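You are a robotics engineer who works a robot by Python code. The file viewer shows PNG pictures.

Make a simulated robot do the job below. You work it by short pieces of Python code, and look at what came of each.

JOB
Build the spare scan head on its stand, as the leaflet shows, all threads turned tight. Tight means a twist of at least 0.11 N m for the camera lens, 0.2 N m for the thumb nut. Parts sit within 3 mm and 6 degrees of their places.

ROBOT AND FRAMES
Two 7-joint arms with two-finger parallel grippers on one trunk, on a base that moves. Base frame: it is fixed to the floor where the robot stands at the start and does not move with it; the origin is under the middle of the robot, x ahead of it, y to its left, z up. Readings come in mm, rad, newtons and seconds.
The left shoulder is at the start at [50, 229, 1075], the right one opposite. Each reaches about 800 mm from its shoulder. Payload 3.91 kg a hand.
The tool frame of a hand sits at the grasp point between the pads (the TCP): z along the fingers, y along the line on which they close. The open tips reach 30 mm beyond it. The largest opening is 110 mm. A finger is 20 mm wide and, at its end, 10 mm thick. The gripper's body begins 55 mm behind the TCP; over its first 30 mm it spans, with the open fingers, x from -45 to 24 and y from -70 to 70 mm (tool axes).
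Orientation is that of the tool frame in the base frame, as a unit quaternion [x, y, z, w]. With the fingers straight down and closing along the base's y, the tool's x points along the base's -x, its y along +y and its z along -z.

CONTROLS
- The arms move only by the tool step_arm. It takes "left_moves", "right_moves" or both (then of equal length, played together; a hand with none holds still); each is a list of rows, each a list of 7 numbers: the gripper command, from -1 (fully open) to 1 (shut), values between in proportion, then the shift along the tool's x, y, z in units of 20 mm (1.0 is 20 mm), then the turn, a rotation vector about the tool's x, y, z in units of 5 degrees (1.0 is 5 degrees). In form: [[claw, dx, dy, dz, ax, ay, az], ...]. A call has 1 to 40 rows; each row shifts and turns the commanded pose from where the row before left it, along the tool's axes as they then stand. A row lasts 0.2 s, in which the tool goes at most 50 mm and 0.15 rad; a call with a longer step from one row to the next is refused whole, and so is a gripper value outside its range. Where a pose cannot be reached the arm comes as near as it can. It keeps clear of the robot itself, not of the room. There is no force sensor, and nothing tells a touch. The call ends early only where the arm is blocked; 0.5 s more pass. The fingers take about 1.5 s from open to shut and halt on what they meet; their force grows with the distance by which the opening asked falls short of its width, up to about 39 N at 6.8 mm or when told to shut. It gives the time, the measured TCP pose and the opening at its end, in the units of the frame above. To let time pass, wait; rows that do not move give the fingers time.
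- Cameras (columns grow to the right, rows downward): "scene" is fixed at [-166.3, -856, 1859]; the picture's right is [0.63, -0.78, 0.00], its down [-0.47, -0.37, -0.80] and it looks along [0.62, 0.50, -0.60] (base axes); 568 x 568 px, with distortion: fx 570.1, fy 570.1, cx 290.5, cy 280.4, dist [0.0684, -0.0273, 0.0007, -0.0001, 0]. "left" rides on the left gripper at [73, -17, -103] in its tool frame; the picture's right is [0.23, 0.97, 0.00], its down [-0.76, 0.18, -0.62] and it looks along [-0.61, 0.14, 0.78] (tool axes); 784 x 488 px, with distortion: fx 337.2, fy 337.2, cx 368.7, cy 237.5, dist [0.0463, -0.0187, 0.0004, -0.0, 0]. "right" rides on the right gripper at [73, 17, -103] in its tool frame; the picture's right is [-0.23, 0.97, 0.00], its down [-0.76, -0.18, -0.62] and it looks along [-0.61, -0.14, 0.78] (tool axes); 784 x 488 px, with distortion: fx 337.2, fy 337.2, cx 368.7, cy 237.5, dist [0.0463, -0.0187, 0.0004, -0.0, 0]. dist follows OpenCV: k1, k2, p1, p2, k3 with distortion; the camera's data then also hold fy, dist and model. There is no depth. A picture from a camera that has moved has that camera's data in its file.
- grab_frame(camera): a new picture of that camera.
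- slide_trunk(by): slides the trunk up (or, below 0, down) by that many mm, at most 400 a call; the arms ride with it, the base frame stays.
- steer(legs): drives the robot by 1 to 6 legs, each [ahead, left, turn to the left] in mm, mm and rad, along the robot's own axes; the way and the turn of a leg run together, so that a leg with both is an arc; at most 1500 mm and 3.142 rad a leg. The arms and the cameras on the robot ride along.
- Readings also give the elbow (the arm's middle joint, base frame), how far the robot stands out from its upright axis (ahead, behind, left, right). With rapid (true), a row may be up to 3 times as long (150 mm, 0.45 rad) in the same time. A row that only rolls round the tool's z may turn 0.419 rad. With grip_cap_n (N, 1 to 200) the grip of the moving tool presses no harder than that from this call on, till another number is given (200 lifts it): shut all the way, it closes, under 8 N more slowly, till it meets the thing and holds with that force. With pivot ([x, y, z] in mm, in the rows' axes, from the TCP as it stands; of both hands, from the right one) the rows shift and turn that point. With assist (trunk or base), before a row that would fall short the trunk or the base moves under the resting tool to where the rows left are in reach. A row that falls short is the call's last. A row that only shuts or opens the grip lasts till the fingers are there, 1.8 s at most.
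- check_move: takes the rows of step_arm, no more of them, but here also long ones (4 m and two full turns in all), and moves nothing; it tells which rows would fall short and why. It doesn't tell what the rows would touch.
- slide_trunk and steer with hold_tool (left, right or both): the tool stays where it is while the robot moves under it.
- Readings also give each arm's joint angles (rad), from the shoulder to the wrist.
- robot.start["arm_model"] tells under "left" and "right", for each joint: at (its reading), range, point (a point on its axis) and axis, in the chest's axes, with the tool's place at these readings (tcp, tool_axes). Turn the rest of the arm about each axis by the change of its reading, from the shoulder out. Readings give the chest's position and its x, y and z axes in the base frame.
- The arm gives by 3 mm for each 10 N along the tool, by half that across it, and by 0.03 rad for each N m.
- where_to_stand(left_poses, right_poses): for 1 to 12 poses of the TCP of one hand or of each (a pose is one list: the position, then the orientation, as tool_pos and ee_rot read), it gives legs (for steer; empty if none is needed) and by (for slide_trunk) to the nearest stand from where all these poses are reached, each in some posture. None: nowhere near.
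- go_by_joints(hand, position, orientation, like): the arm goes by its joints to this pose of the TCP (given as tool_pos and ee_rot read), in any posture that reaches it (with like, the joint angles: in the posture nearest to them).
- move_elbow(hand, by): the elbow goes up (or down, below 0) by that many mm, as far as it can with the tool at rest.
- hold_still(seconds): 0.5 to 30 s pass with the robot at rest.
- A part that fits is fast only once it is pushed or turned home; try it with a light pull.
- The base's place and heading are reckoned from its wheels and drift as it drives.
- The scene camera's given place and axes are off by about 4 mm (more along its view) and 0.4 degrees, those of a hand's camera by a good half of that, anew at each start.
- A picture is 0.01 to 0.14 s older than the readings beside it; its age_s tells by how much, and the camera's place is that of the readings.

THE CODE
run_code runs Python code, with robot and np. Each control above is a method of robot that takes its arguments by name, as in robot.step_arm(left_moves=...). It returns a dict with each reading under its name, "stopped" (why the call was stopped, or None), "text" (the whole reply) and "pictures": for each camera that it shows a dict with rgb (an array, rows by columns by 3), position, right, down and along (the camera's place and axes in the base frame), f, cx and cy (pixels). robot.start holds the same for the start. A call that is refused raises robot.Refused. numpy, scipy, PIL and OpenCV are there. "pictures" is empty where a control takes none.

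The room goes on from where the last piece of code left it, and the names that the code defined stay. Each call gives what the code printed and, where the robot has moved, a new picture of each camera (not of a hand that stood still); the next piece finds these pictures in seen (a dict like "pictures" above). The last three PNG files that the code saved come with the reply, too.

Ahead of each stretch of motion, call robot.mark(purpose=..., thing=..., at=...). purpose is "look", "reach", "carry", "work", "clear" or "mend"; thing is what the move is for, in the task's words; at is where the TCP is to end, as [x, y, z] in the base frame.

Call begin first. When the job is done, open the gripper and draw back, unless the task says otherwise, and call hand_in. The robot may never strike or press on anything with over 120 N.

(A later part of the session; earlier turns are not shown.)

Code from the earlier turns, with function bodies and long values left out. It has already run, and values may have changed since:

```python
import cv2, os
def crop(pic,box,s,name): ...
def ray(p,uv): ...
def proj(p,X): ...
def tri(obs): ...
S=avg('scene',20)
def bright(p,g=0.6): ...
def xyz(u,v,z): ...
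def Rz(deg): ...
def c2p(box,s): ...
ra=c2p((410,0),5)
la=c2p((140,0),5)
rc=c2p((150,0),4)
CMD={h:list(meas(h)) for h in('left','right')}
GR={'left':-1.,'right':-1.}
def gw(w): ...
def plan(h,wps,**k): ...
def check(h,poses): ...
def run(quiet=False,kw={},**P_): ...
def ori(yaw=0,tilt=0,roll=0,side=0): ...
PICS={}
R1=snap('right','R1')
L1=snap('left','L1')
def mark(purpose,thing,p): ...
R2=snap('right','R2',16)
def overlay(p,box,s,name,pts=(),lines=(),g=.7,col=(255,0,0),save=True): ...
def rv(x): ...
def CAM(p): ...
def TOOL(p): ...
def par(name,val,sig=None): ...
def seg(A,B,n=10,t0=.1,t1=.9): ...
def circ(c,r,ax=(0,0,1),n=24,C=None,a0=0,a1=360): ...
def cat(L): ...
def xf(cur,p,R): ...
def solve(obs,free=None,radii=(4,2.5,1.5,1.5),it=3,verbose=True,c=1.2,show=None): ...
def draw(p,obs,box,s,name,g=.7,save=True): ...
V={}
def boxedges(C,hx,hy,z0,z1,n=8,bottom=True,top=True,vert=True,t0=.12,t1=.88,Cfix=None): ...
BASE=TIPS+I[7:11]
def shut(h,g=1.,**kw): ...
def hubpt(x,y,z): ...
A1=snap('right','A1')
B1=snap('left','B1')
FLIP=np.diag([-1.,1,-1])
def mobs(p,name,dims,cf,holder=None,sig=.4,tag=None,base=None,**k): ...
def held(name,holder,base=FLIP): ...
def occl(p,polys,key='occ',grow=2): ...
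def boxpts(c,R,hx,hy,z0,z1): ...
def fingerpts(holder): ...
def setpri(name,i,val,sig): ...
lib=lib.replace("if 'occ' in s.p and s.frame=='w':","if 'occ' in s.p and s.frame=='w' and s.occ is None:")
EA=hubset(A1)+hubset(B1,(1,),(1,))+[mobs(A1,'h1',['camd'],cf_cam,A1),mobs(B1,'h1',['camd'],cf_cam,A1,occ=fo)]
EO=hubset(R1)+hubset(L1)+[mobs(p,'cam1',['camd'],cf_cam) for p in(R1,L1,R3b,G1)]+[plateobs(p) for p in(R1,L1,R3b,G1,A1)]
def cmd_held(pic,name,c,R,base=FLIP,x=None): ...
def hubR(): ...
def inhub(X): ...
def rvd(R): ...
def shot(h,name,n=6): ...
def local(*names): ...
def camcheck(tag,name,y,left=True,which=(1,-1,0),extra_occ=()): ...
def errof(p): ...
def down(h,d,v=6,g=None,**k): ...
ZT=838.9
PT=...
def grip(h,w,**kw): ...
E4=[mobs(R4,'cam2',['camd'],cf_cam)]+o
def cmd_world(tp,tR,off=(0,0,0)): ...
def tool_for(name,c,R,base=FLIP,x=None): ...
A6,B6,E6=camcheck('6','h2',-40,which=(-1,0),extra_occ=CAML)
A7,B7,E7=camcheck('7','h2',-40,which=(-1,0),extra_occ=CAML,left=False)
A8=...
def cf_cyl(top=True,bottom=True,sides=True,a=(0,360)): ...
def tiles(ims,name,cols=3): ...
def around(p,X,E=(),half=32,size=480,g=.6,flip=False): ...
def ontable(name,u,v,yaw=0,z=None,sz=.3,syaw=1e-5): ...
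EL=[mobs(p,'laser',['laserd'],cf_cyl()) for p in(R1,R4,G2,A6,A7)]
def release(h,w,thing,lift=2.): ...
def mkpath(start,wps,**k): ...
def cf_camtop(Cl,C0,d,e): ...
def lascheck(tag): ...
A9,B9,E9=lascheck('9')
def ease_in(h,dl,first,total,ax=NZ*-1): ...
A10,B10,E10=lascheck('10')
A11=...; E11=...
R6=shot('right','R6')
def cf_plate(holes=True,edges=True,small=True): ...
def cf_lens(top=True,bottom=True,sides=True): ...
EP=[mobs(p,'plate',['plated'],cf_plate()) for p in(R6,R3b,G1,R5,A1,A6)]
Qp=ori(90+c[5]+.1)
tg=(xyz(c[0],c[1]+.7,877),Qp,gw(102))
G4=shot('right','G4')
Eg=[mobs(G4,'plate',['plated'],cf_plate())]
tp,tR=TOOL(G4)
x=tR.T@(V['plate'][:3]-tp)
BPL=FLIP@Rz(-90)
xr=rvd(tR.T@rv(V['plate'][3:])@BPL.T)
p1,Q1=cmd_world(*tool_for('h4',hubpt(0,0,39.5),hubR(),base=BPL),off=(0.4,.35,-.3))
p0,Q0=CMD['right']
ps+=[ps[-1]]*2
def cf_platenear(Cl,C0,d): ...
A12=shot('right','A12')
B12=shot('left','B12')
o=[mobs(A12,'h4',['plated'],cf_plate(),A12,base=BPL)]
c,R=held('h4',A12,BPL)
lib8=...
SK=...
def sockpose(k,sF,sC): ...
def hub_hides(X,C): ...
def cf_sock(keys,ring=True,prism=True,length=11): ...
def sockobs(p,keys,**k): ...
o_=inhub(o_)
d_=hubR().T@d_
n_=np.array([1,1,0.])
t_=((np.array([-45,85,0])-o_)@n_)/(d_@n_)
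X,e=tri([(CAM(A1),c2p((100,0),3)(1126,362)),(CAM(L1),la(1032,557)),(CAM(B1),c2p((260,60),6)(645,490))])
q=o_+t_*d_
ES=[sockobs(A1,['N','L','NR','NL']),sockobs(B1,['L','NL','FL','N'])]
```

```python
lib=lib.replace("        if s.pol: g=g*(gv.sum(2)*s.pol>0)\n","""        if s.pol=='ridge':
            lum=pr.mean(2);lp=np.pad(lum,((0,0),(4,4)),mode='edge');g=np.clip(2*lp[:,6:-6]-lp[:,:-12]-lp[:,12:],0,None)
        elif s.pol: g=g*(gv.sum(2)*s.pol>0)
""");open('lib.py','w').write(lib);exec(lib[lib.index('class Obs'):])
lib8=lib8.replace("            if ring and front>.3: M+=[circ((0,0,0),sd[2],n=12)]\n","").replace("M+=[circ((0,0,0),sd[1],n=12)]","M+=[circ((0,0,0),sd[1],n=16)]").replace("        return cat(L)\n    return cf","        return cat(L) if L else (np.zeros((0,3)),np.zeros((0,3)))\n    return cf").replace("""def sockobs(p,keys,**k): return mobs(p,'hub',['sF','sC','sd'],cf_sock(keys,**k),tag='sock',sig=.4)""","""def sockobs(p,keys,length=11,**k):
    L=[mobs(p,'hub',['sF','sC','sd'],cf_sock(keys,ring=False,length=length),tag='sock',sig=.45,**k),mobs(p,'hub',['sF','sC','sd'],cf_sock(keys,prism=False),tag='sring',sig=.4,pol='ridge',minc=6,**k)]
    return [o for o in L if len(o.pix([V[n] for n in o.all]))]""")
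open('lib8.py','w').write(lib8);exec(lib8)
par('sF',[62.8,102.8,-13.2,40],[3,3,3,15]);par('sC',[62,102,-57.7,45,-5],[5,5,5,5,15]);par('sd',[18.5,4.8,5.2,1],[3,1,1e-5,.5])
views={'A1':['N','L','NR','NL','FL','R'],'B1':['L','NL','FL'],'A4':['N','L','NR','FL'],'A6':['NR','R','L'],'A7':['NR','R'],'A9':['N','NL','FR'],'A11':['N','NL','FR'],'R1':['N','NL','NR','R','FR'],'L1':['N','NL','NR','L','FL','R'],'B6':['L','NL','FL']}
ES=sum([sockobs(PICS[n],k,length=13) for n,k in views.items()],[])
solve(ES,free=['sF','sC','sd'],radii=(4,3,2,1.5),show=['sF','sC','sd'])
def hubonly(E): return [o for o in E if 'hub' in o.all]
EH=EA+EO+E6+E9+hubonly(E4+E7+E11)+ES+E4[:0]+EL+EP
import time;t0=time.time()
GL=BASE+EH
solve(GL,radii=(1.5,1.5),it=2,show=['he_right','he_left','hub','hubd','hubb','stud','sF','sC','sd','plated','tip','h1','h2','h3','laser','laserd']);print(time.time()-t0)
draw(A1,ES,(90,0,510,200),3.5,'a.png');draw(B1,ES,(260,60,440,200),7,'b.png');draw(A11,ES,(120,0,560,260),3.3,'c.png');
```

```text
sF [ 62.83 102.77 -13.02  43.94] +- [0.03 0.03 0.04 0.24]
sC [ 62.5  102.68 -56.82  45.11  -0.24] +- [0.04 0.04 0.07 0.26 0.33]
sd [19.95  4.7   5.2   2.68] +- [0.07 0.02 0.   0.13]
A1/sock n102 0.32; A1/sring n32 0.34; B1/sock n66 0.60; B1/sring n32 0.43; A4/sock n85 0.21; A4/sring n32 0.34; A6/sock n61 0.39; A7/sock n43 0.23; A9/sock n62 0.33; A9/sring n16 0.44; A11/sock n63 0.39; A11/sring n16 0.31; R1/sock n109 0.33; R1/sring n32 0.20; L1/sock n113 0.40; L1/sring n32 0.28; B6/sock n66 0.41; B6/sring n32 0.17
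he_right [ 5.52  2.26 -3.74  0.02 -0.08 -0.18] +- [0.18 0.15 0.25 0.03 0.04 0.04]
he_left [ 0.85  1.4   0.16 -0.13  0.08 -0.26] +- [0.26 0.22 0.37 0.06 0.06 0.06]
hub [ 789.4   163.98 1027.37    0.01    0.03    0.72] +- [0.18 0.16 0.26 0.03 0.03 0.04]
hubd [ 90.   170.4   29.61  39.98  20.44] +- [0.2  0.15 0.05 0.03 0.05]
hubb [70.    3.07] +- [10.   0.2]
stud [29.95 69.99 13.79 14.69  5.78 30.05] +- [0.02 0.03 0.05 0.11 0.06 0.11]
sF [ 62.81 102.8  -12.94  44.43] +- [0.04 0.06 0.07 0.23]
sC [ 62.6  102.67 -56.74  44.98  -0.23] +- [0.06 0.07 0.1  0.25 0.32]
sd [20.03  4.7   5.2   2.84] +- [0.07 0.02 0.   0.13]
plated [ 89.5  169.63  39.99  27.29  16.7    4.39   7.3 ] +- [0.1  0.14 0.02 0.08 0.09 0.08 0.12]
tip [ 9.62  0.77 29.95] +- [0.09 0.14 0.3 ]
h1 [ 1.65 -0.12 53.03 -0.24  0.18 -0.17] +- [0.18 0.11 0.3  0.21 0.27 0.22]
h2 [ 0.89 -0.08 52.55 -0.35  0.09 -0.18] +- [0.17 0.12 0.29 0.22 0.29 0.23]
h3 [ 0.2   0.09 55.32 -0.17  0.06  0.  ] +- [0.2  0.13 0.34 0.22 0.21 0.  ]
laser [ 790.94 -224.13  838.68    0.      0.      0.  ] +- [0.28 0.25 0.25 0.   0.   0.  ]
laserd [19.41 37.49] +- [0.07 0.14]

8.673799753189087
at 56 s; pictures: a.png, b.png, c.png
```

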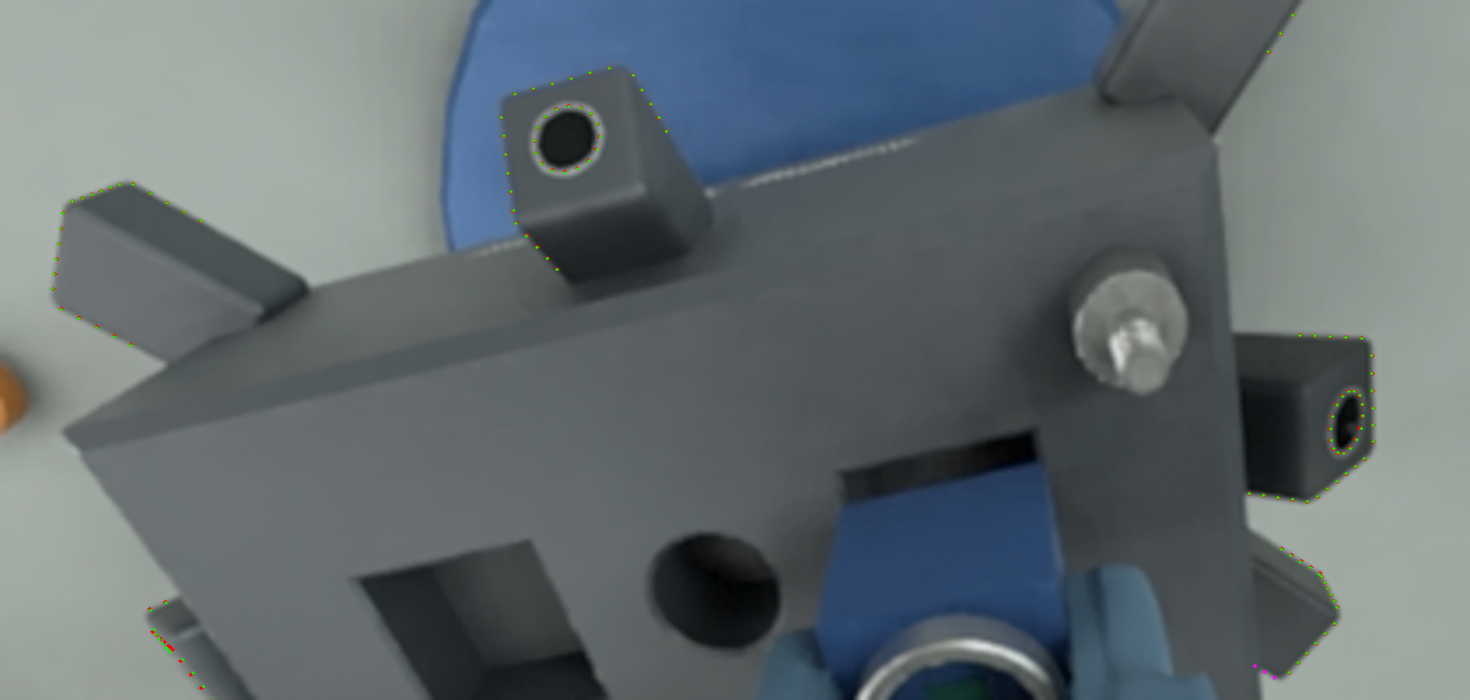

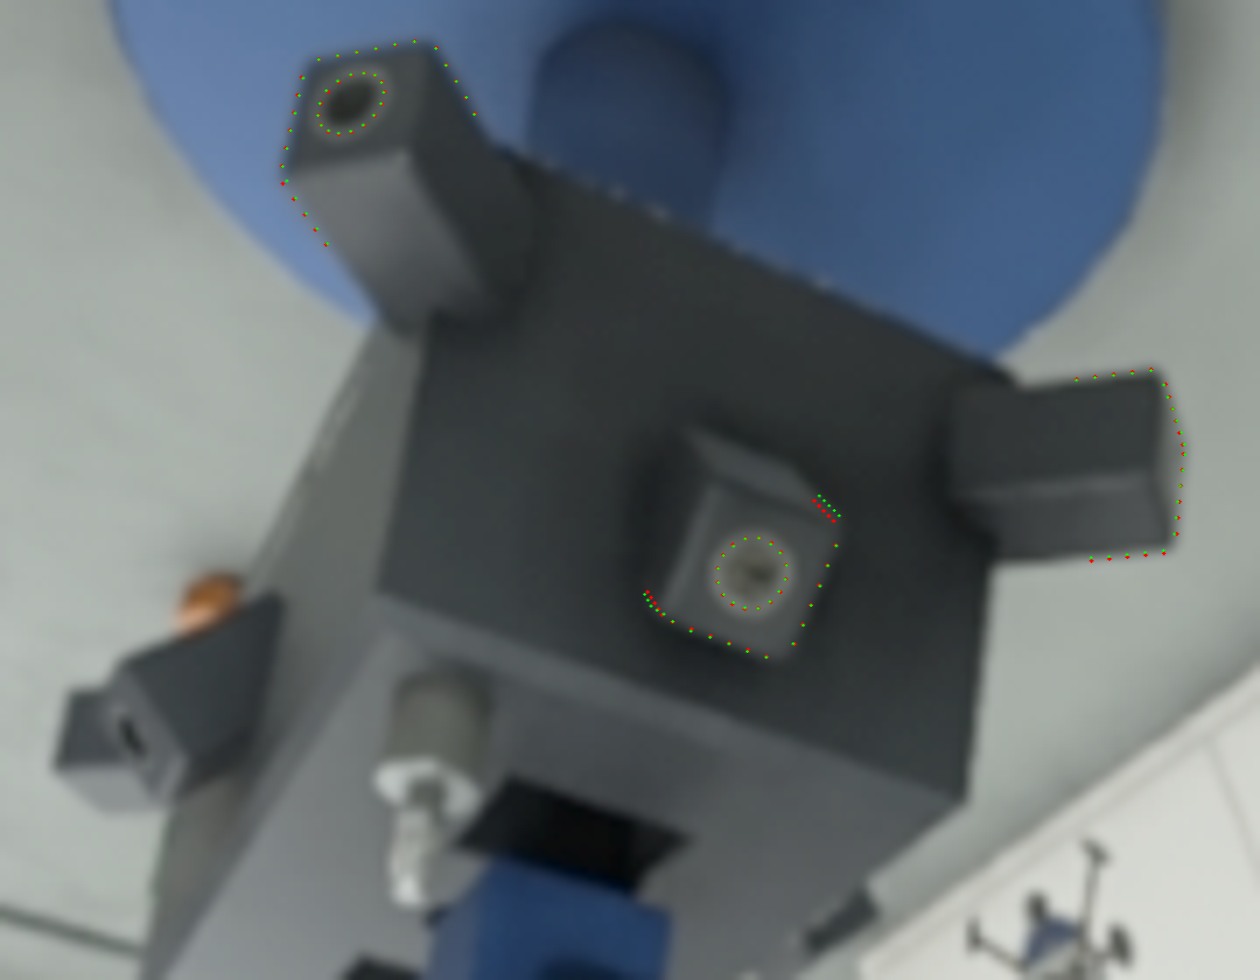

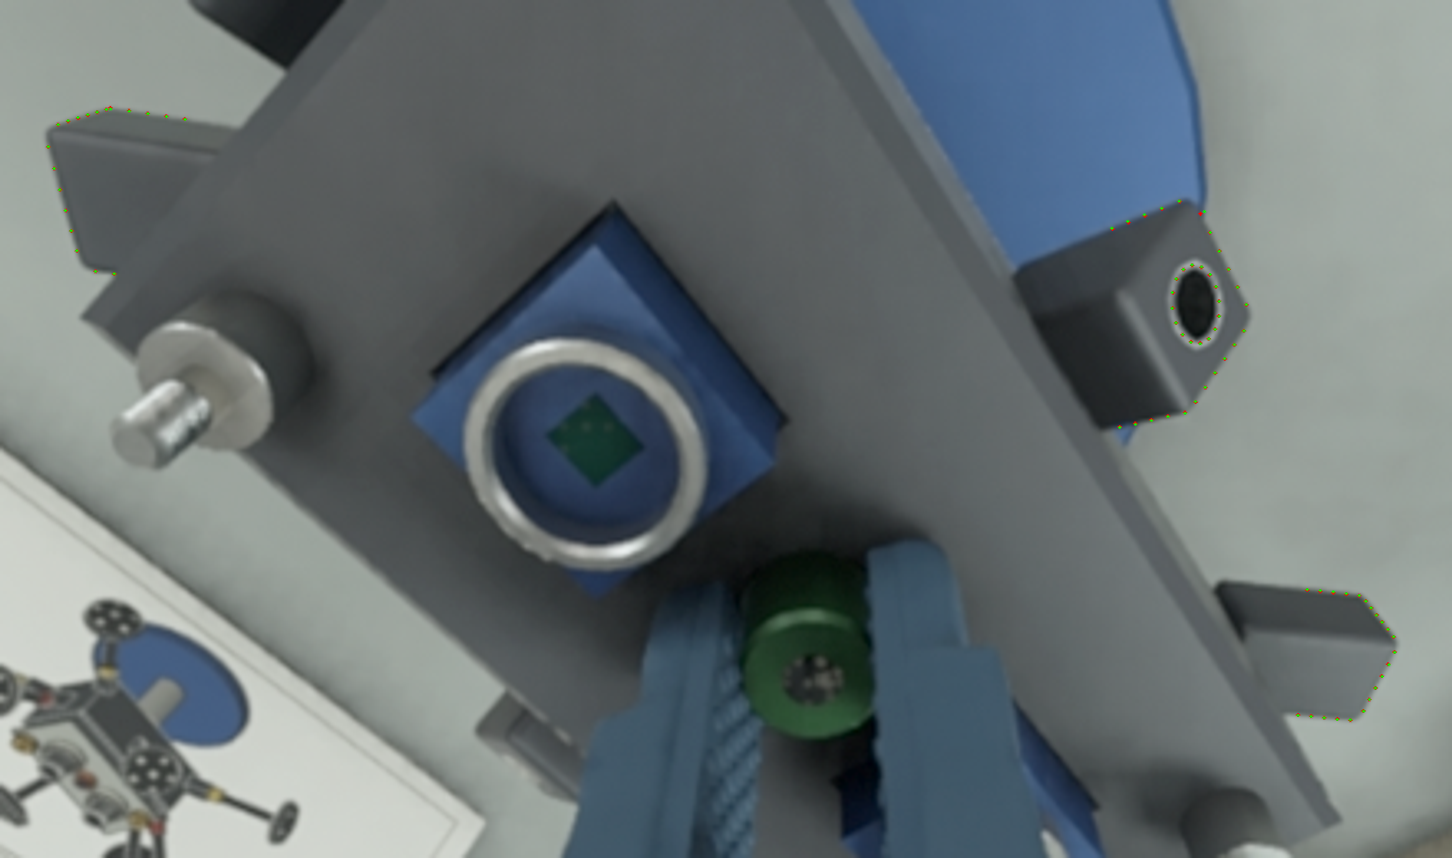

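```python
setpri('sF',3,45,1e-5);setpri('sC',3,45,1e-5);setpri('sC',4,0,1e-5)
def cf_cring(sensor=True,outer=True,inner=True,a=(0,360)):
    def cf(Cl,C0,x,d):
        c=np.array([x[0],x[1],0]);L=[]
        if outer: L.append(circ(c+[0,0,d[0]],d[1]/2,n=14,C=Cl,a0=100,a1=260))
        if inner: L.append(circ(c+[0,0,d[0]],d[2]/2,n=12,C=Cl,a0=-70,a1=70))
        if sensor: L.append(xf(boxedges(C0,d[3]/2,d[3]/2,0,d[4],4,False,True,False,.2,.8),c,rv([0,0,x[2]])))
        return cat(L)
    return cf
par('cR',[0,-40,0],[.4,.4,1]);par('cL',[0,40,0],[.4,.4,1]);par('cringd',[20,26,21,8,15],[1,1,1,2,1])
nm=np.zeros((488,784),np.uint8)
EC=[mobs(p,'hub',['cR','cringd'],cf_cring(),occ=nm,tag='cR') for p in(A9,A10,A11)]+[mobs(p,'hub',['cL','cringd'],cf_cring(),occ=nm,tag='cL') for p in(A6,A7,A8)]
solve(ES+EC,free=['sF','sC','sd','cR','cL','cringd'],radii=(3,2,1.5),show=['sF','sC','sd','cR','cL','cringd'])
def platemask(p,c,R):
    m=occl(p,[boxpts(c,R,45,85,-4.5,0)],key=None,grow=2);hm=np.zeros_like(m);cam=CAM(p)
    for x,y,r in((0,40,13.6),(0,-40,13.6),(0,0,8.3),(30,-70,3.6),(-30,70,3.6)):
        a=np.zeros_like(m);b=np.zeros_like(m)
        cv2.fillPoly(a,[proj(cam,circ((x,y,0),r,n=30)[0]@R.T+c).round().astype(np.int32)],1);cv2.fillPoly(b,[proj(cam,circ((x,y,-4.5),r,n=30)[0]@R.T+c).round().astype(np.int32)],1)
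        hm|=cv2.erode(a&b,np.ones((5,5),np.uint8))
    return m&(1-hm)
def platecheck(A,B,free=()):
    c,R=held('h4',A,BPL);A['occ']=platemask(A,c,R);B['occ']=platemask(B,c,R);occl(B,fingerpts(A));fo=occl(B,fingerpts(A),key=None)
    E=[mobs(A,'h4',['plated'],cf_plate(small=False),A,base=BPL),mobs(B,'h4',['plated'],cf_plate(small=False),A,base=BPL,occ=fo),mobs(B,'h4',['plated'],cf_platenear,A,base=BPL,occ=fo),
       mobs(A,'hub',['cR','cringd'],cf_cring(),tag='cR')]+sockobs(A,['N'])+sockobs(B,['L','NL','FL'])
    solve(E,free=['d_'+A['name'],'d_'+B['name']]+list(free),radii=(3,2,1.5))
    c,R=held('h4',A,BPL);print('plate in hub',inhub(c),rvd(hubR().T@R),*errof(A),'holes',[inhub(c+R@[x,y,-4.5]) for x,y in((-30,70),(30,-70))]);return E
E12=platecheck(A12,B12,['h4'])
draw(A12,E12,(200,0,520,280),4,'a.png');draw(B12,E12,(260,60,440,240),6,'b.png');draw(A11,EC,(230,70,370,200),6,'c.png');
```

```text
sF [ 62.79 102.77 -12.9   45.  ] +- [0.02 0.03 0.04 0.  ]
sC [ 62.63 102.7  -56.69  45.     0.  ] +- [0.03 0.03 0.04 0.   0.  ]
sd [20.09  4.69  5.2   2.97] +- [0.06 0.02 0.   0.11]
cR [ -0.08 -40.06   0.01] +- [0.11 0.06 0.67]
cL [-0.27 40.02  0.06] +- [0.17 0.13 0.68]
cringd [19.43 27.45 20.48  8.   15.75] +- [0.3  0.15 0.13 0.04 0.29]
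A1/sock n102 0.31; A1/sring n32 0.25; B1/sock n66 0.38; B1/sring n32 0.14; A4/sock n85 0.18; A4/sring n32 0.19; A6/sock n61 0.27; A7/sock n43 0.16; A9/sock n63 0.18; A9/sring n16 0.14; A11/sock n63 0.23; A11/sring n16 0.13; R1/sock n109 0.36; R1/sring n32 0.16; L1/sock n113 0.29; L1/sring n32 0.20; B6/sock n66 0.33; B6/sring n32 0.12; A9/cR n42 0.45; A10/cR n42 0.52; A11/cR n42 0.62; A6/cL n40 0.88; A7/cL n37 0.69; A8/cL n38 0.93
d_A12 [-0.18 -0.12  0.13 -0.01  0.03 -0.05] +- [0.08 0.07 0.13 0.06 0.06 0.05]
d_B12 [ 0.14  0.11 -0.23  0.07 -0.03  0.  ] +- [0.24 0.27 0.25 0.06 0.05 0.06]
h4 [ 0.54 -0.06 21.3  -0.26 -0.36 -0.1 ] +- [0.06 0.04 0.1  0.15 0.08 0.05]
A12/h4 n70 0.55; B12/h4 n69 0.43; B12/h4 n19 0.63; A12/cR n33 0.56; A12/sock n16 0.12; A12/sring n16 0.08; B12/sock n66 0.30; B12/sring n32 0.12
plate in hub [-0.06 -0.75 40.28] [ 0.1   0.02 -0.09] [ 0.25 -0.12 -0.38] [ 0.04 -0.03 -0.32] holes [array([-29.95,  69.3 ,  35.91]), array([ 29.84, -70.79,  35.65])]
at 56 s; pictures: a.png, b.png, c.png
```

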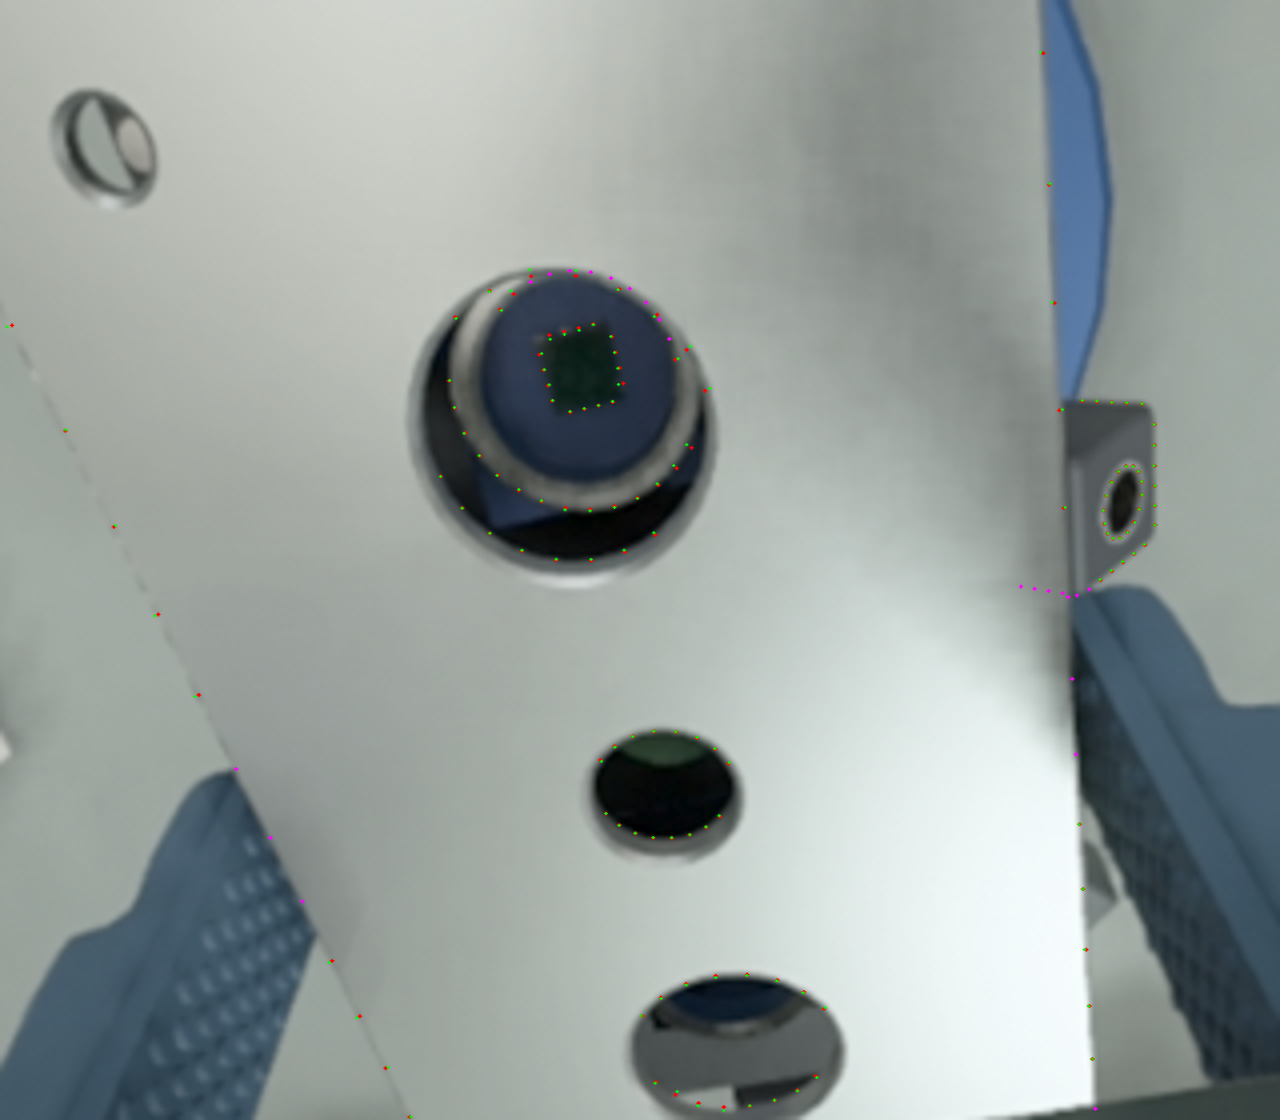

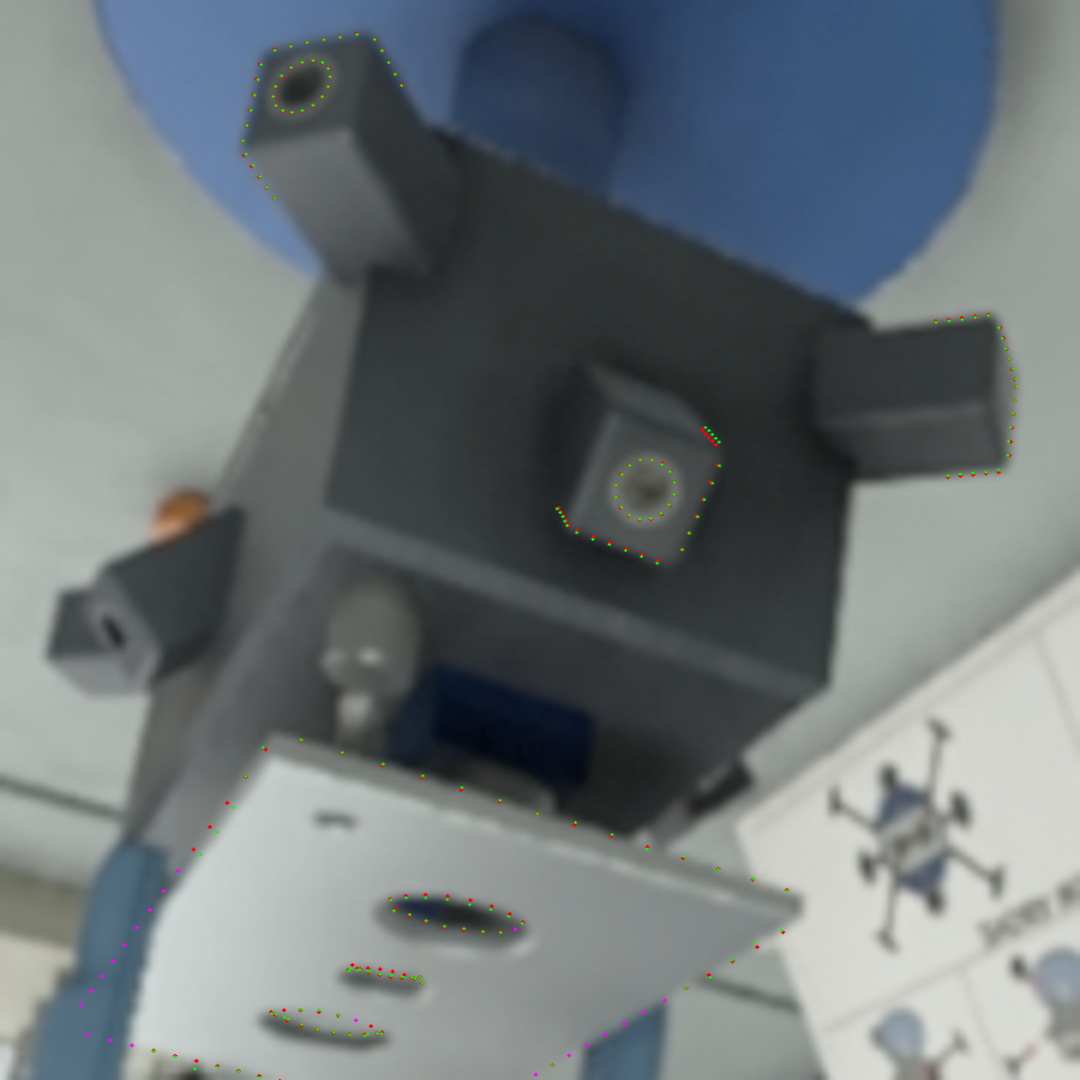

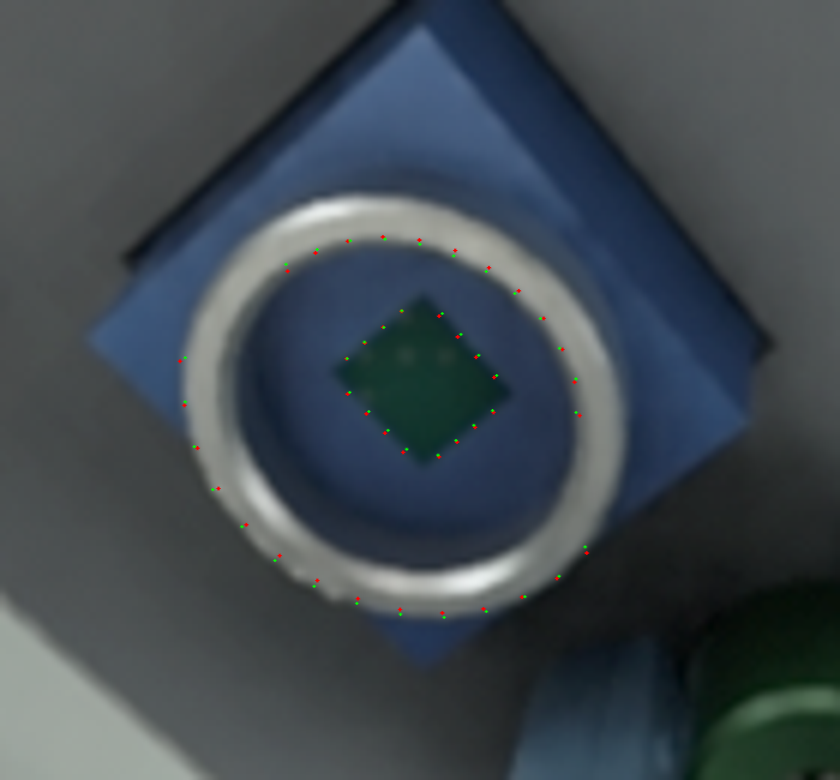

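```python
def Bshot(tag,ref):
    B=shot('left','B'+tag);V['d_B'+tag]=V['d_'+ref['name']]+np.r_[ref['tp']-B['tp'],rvd(ref['tR']@B['tR'].T)];return B
ease_in('right',xyz(.05,.65,0),3.8,10.8)
A13=shot('right','A13');B13=Bshot('13',B12);E13=platecheck(A13,B13,['h4'])
c,R=held('h4',A13,BPL);b=inhub(c)
if b[2]<31 and abs(R[2,2])>np.cos(np.radians(.7)):
    down('right',b[2]-19.5+2.2,4)
    A14=shot('right','A14');B14=Bshot('14',B12);E14=platecheck(A14,B14,['h4'])
    draw(A14,E14,(200,0,520,280),4,'a.png');draw(B14,E14,(260,60,440,240),6,'b.png')
```

```text
right t 57.0 uvz [ 789.72  164.64 1077.2 ] err [ 0.69  0.01 -1.33] rot err deg [0.02 0.   0.21] w 89.7 q [2.096, 0.012, -1.667, 1.216, 2.089, -1.676, -0.379] elbow [ 667.19 -104.53 1226.7 ] chest z 1073.2
d_A13 [ 0.12  0.06  0.6   0.01  0.01 -0.01] +- [0.07 0.06 0.13 0.06 0.06 0.05]
d_B13 [ 0.2   0.05 -0.24  0.07  0.    0.  ] +- [0.24 0.27 0.25 0.06 0.05 0.06]
h4 [ 0.48 -0.08 21.27 -0.46 -0.31 -0.09] +- [0.06 0.04 0.1  0.15 0.08 0.05]
A13/h4 n67 0.52; B13/h4 n67 0.41; B13/h4 n19 0.47; A13/cR n39 0.47; A13/sock n12 0.15; A13/sring n16 0.09; B13/sock n66 0.33; B13/sring n32 0.11
plate in hub [-0.13 -0.07 29.42] [ 0.07  0.26 -0.01] [ 0.11 -0.16 -0.48] [ 0.06  0.   -0.23] holes [array([-30.14,  69.94,  25.14]), array([ 29.84, -70.07,  24.71])]
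right t 58.2 uvz [ 789.39  165.79 1068.8 ] err [0.37 1.16 2.39] rot err deg [ 0.09 -0.09  0.21] w 89.7 q [2.093, 0.019, -1.691, 1.241, 2.093, -1.642, -0.374] elbow [ 665.5  -109.26 1227.3 ] chest z 1073.7
d_A14 [ 0.04 -0.27 -0.55 -0.04  0.11 -0.02] +- [0.06 0.06 0.14 0.07 0.06 0.05]
d_B14 [ 0.33  0.31 -0.1   0.06 -0.05  0.03] +- [0.24 0.27 0.26 0.06 0.05 0.05]
h4 [ 0.88 -0.03 21.03 -0.17 -0.23  0.01] +- [0.07 0.05 0.1  0.15 0.09 0.06]
A14/h4 n64 0.68; B14/h4 n72 0.52; B14/h4 n19 0.48; A14/cR n28 0.41; A14/sock n13 0.20; A14/sring n12 0.08; B14/sock n66 0.34; B14/sring n32 0.14
plate in hub [-0.03 -0.4  19.59] [ 0.04 -0.06 -0.1 ] [ 0.24 -0.1   1.57] [ 0.12 -0.02 -0.22] holes [array([-29.91,  69.65,  15.1 ]), array([ 29.85, -70.45,  15.07])]
at 58 s; pictures: scene, right, a.png, b.png
```

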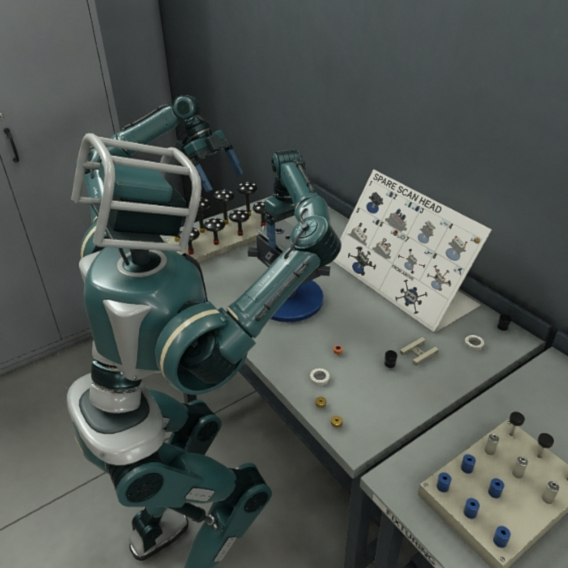

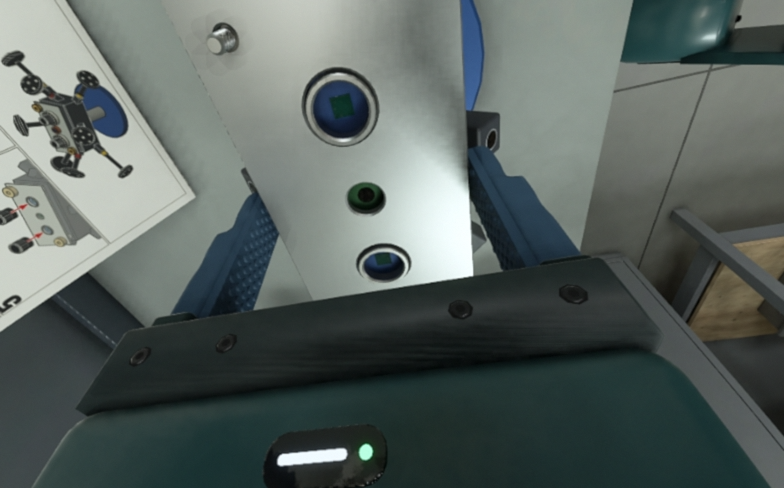

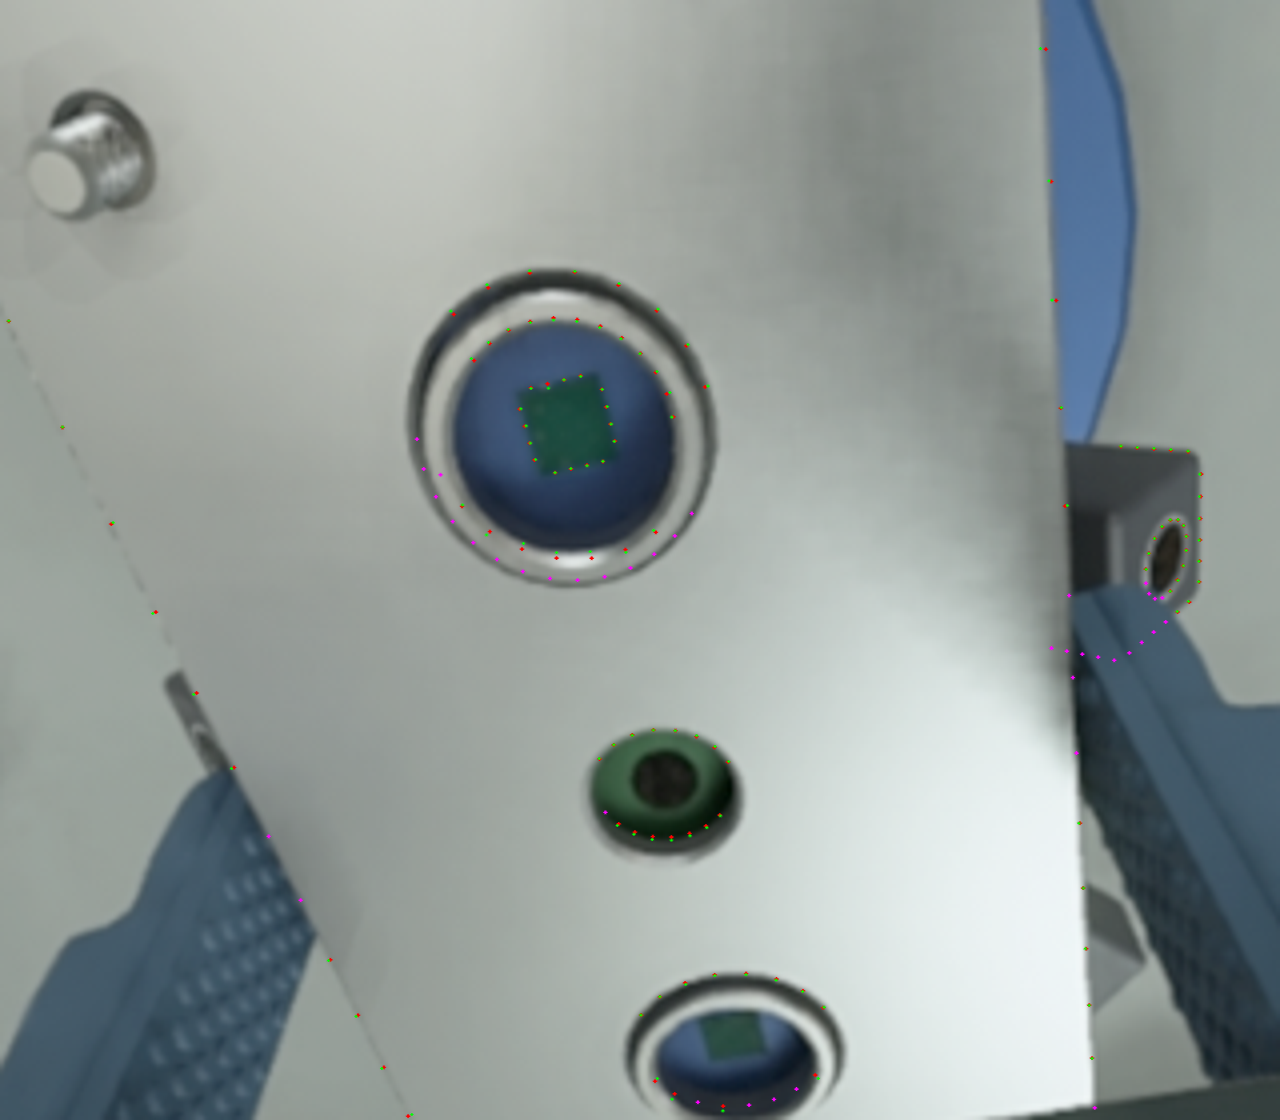

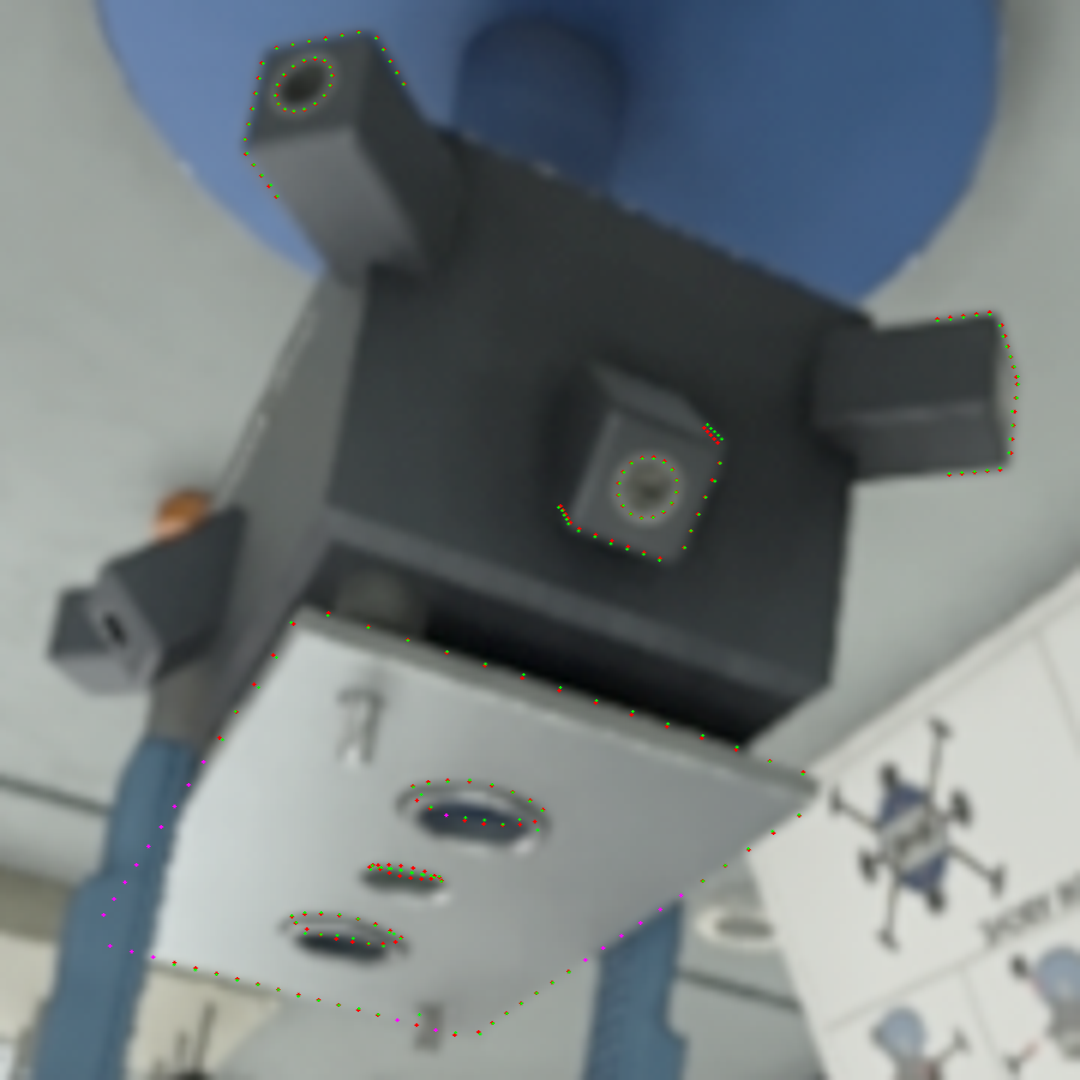

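```python
c,R=held('h4',A14,BPL);par('plateH',[*inhub(c),0,0,0],[.5,.5,.5,.05,.05,.2])
ontable('nut1',*PT['nut1'][:2]);ontable('nut2',*PT['nut2'][:2]);par('nutd',[24,10,6],[3,3,1])
def cf_nut(top=True,bottom=True,hole=True,sides=True):
    def cf(Cl,C0,d):
        L=[]
        if top: L.append(circ((0,0,d[1]),d[0]/2,n=16,C=Cl,a0=95,a1=265))
        if bottom: L.append(circ((0,0,0),d[0]/2,n=12,C=Cl,a0=-70,a1=70))
        if hole: L.append(circ((0,0,d[1]),d[2]/2,n=8,C=Cl,a0=-80,a1=80))
        return cat(L)
    return cf
ENu=[mobs(R1,'nut1',['nutd'],cf_nut()),mobs(R1,'nut2',['nutd'],cf_nut())]
solve(ENu,free=['nut1','nut2','nutd'],radii=(2.5,1.5))
release('right',104,'cover plate',1.5)
p0,Q0=CMD['right'];c=V['nut1']
tg=(xyz(c[0],c[1],905),ori(130),gw(42),30)
ps=plan('right',[(p0+[0,0,50],Q0,GR['right'],25),(xyz(700,-60,1110),ori(105),gw(42)),(xyz(c[0],c[1],990),ori(127),gw(42)),tg],blend=50)
print(check('right',ps))
```

```text
nut1 [ 627.07 -199.54  838.91    0.      0.      0.  ] +- [0.14 0.27 0.3  0.   0.   0.  ]
nut2 [ 621.8  -264.42  838.89    0.      0.      0.  ] +- [0.14 0.34 0.3  0.   0.   0.  ]
nutd [24.22  3.25  6.97] +- [0.35 1.06 0.38]
R1/nut1 n36 0.11; R1/nut2 n36 0.12
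every row is in reach
at 59 s; pictures: scene, right
```

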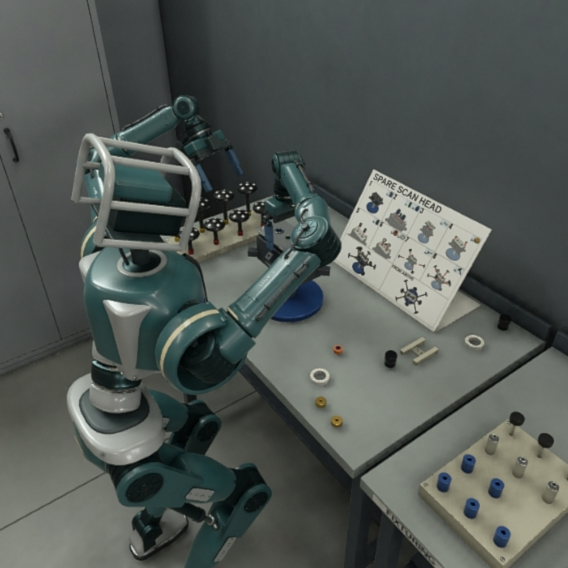

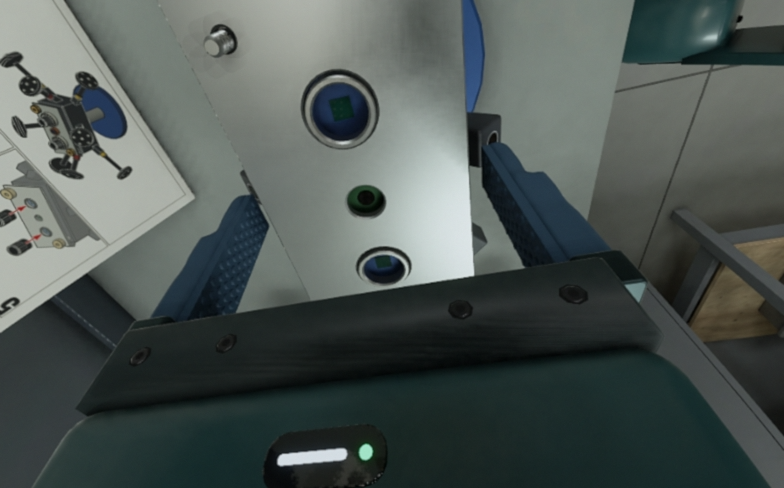

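```python
mark('reach','thumb nut',xyz(c[0],c[1],870))
run(right=ps)
R7=shot('right','R7')
V['nutd'][1]=10;V['nut1'][:2]=PT['nut1'][:2];V['nut2'][:2]=PT['nut2'][:2]
draw(R7,[mobs(R7,'nut1',['nutd'],cf_nut()),mobs(R7,'nut2',['nutd'],cf_nut())],(200,0,600,280),3.6,'a.png');
```

```text
right t 62.7 uvz [ 627.38 -200.68  905.3 ] err [ 0.3  -1.14  0.3 ] rot err deg [ 0.1  -0.06  0.06] w 42.0 q [1.808, 1.508, -1.719, 2.452, 1.648, -1.616, -1.325] elbow [ 433.05 -430.61 1079.4 ] chest z 1073.5
at 63 s; pictures: scene, right, a.png
```

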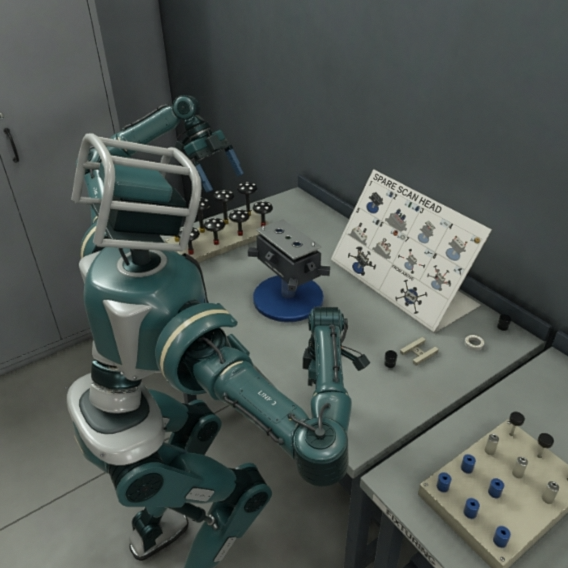

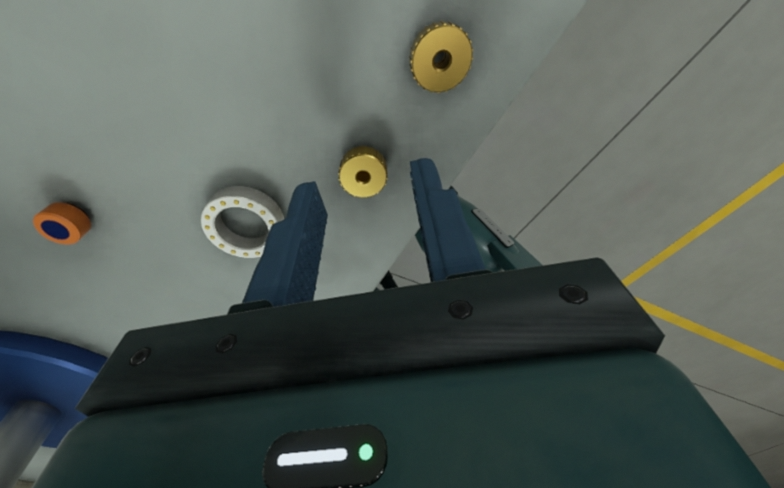

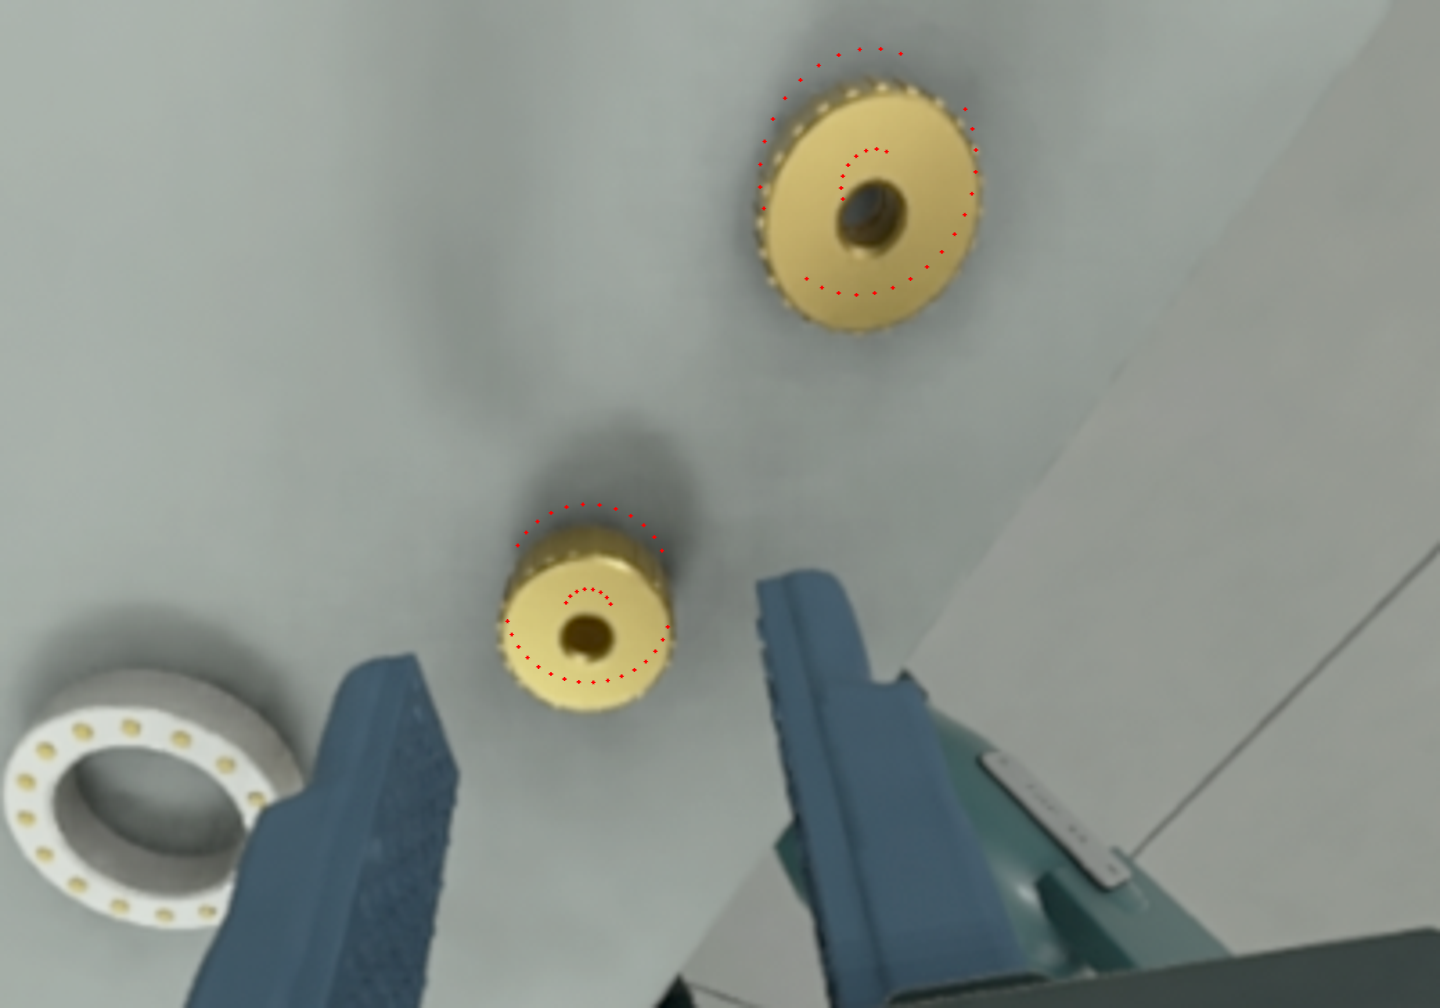

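```python
a7=c2p((200,0),3.6)
for n,a,b in(('nut1',(329,112),(586,637)),('nut2',(155,140),(871,218))):
    X,e=tri([(CAM(R1),rc(*a)),(CAM(R7),a7(*b))]);print(X,e);V[n][:2]=X[:2]
par('nutd',[24.4,X[2]-ZT,7,5],[3,3,1,5])
def cf_nut(top=True,bottom=True,hole=True,near=False):
    def cf(Cl,C0,d):
        L=[]
        if top: L.append(circ((0,0,d[1]),d[0]/2,n=18,C=Cl,a0=95,a1=265))
        if near: L.append(circ((0,0,d[1]),d[0]/2-.5,n=8,C=Cl,a0=-60,a1=60))
        if bottom: L.append(circ((0,0,d[3]),d[0]/2,n=14,C=Cl,a0=-70,a1=70))
        if hole: L.append(circ((0,0,d[1]),d[2]/2,n=8,C=Cl,a0=-80,a1=80))
        return cat(L)
    return cf
ENu=[mobs(p,n,['nutd'],cf_nut()) for p in(R1,R7) for n in('nut1','nut2')]
solve(ENu,free=['nut1','nut2','nutd','d_R7'],radii=(3,2.5,1.5));print(*errof(R7))
tiles([around(R7,V['nut1'][:3]+[0,0,8],ENu,40),around(R7,V['nut2'][:3]+[0,0,8],ENu,42)]+[overlay(S,(308,388,348,436),10,'',save=False)],'a.png')
crop(np.ascontiguousarray(bright(R2,.8)[::-1,::-1]),(784-135,488-255,784-95,488-220),16,'b.png')
```

```text
[ 626.34 -194.59  852.98] [array([0.1, 0.1]), array([0.3, 0. ])]
[ 621.07 -258.53  853.2 ] [array([0., 0.]), array([0.1, 0. ])]
d_R7 [-0.36  0.34 -0.39 -0.   -0.    0.02] +- [0.2  0.38 0.45 0.08 0.08 0.08]
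nut1 [ 626.62 -195.48  838.99    0.      0.      0.  ] +- [0.12 0.23 0.25 0.   0.   0.  ]
nut2 [ 621.36 -258.27  838.84    0.      0.      0.  ] +- [0.12 0.34 0.25 0.   0.   0.  ]
nutd [23.11 17.08  8.11  4.58] +- [0.15 0.7  0.12 0.74]
R1/nut1 n40 0.66; R1/nut2 n40 0.88; R7/nut1 n40 0.46; R7/nut2 n40 0.58
[-0.5   0.02 -0.47] [-0.02 -0.02 -0.02]
at 63 s; pictures: a.png, b.png
```

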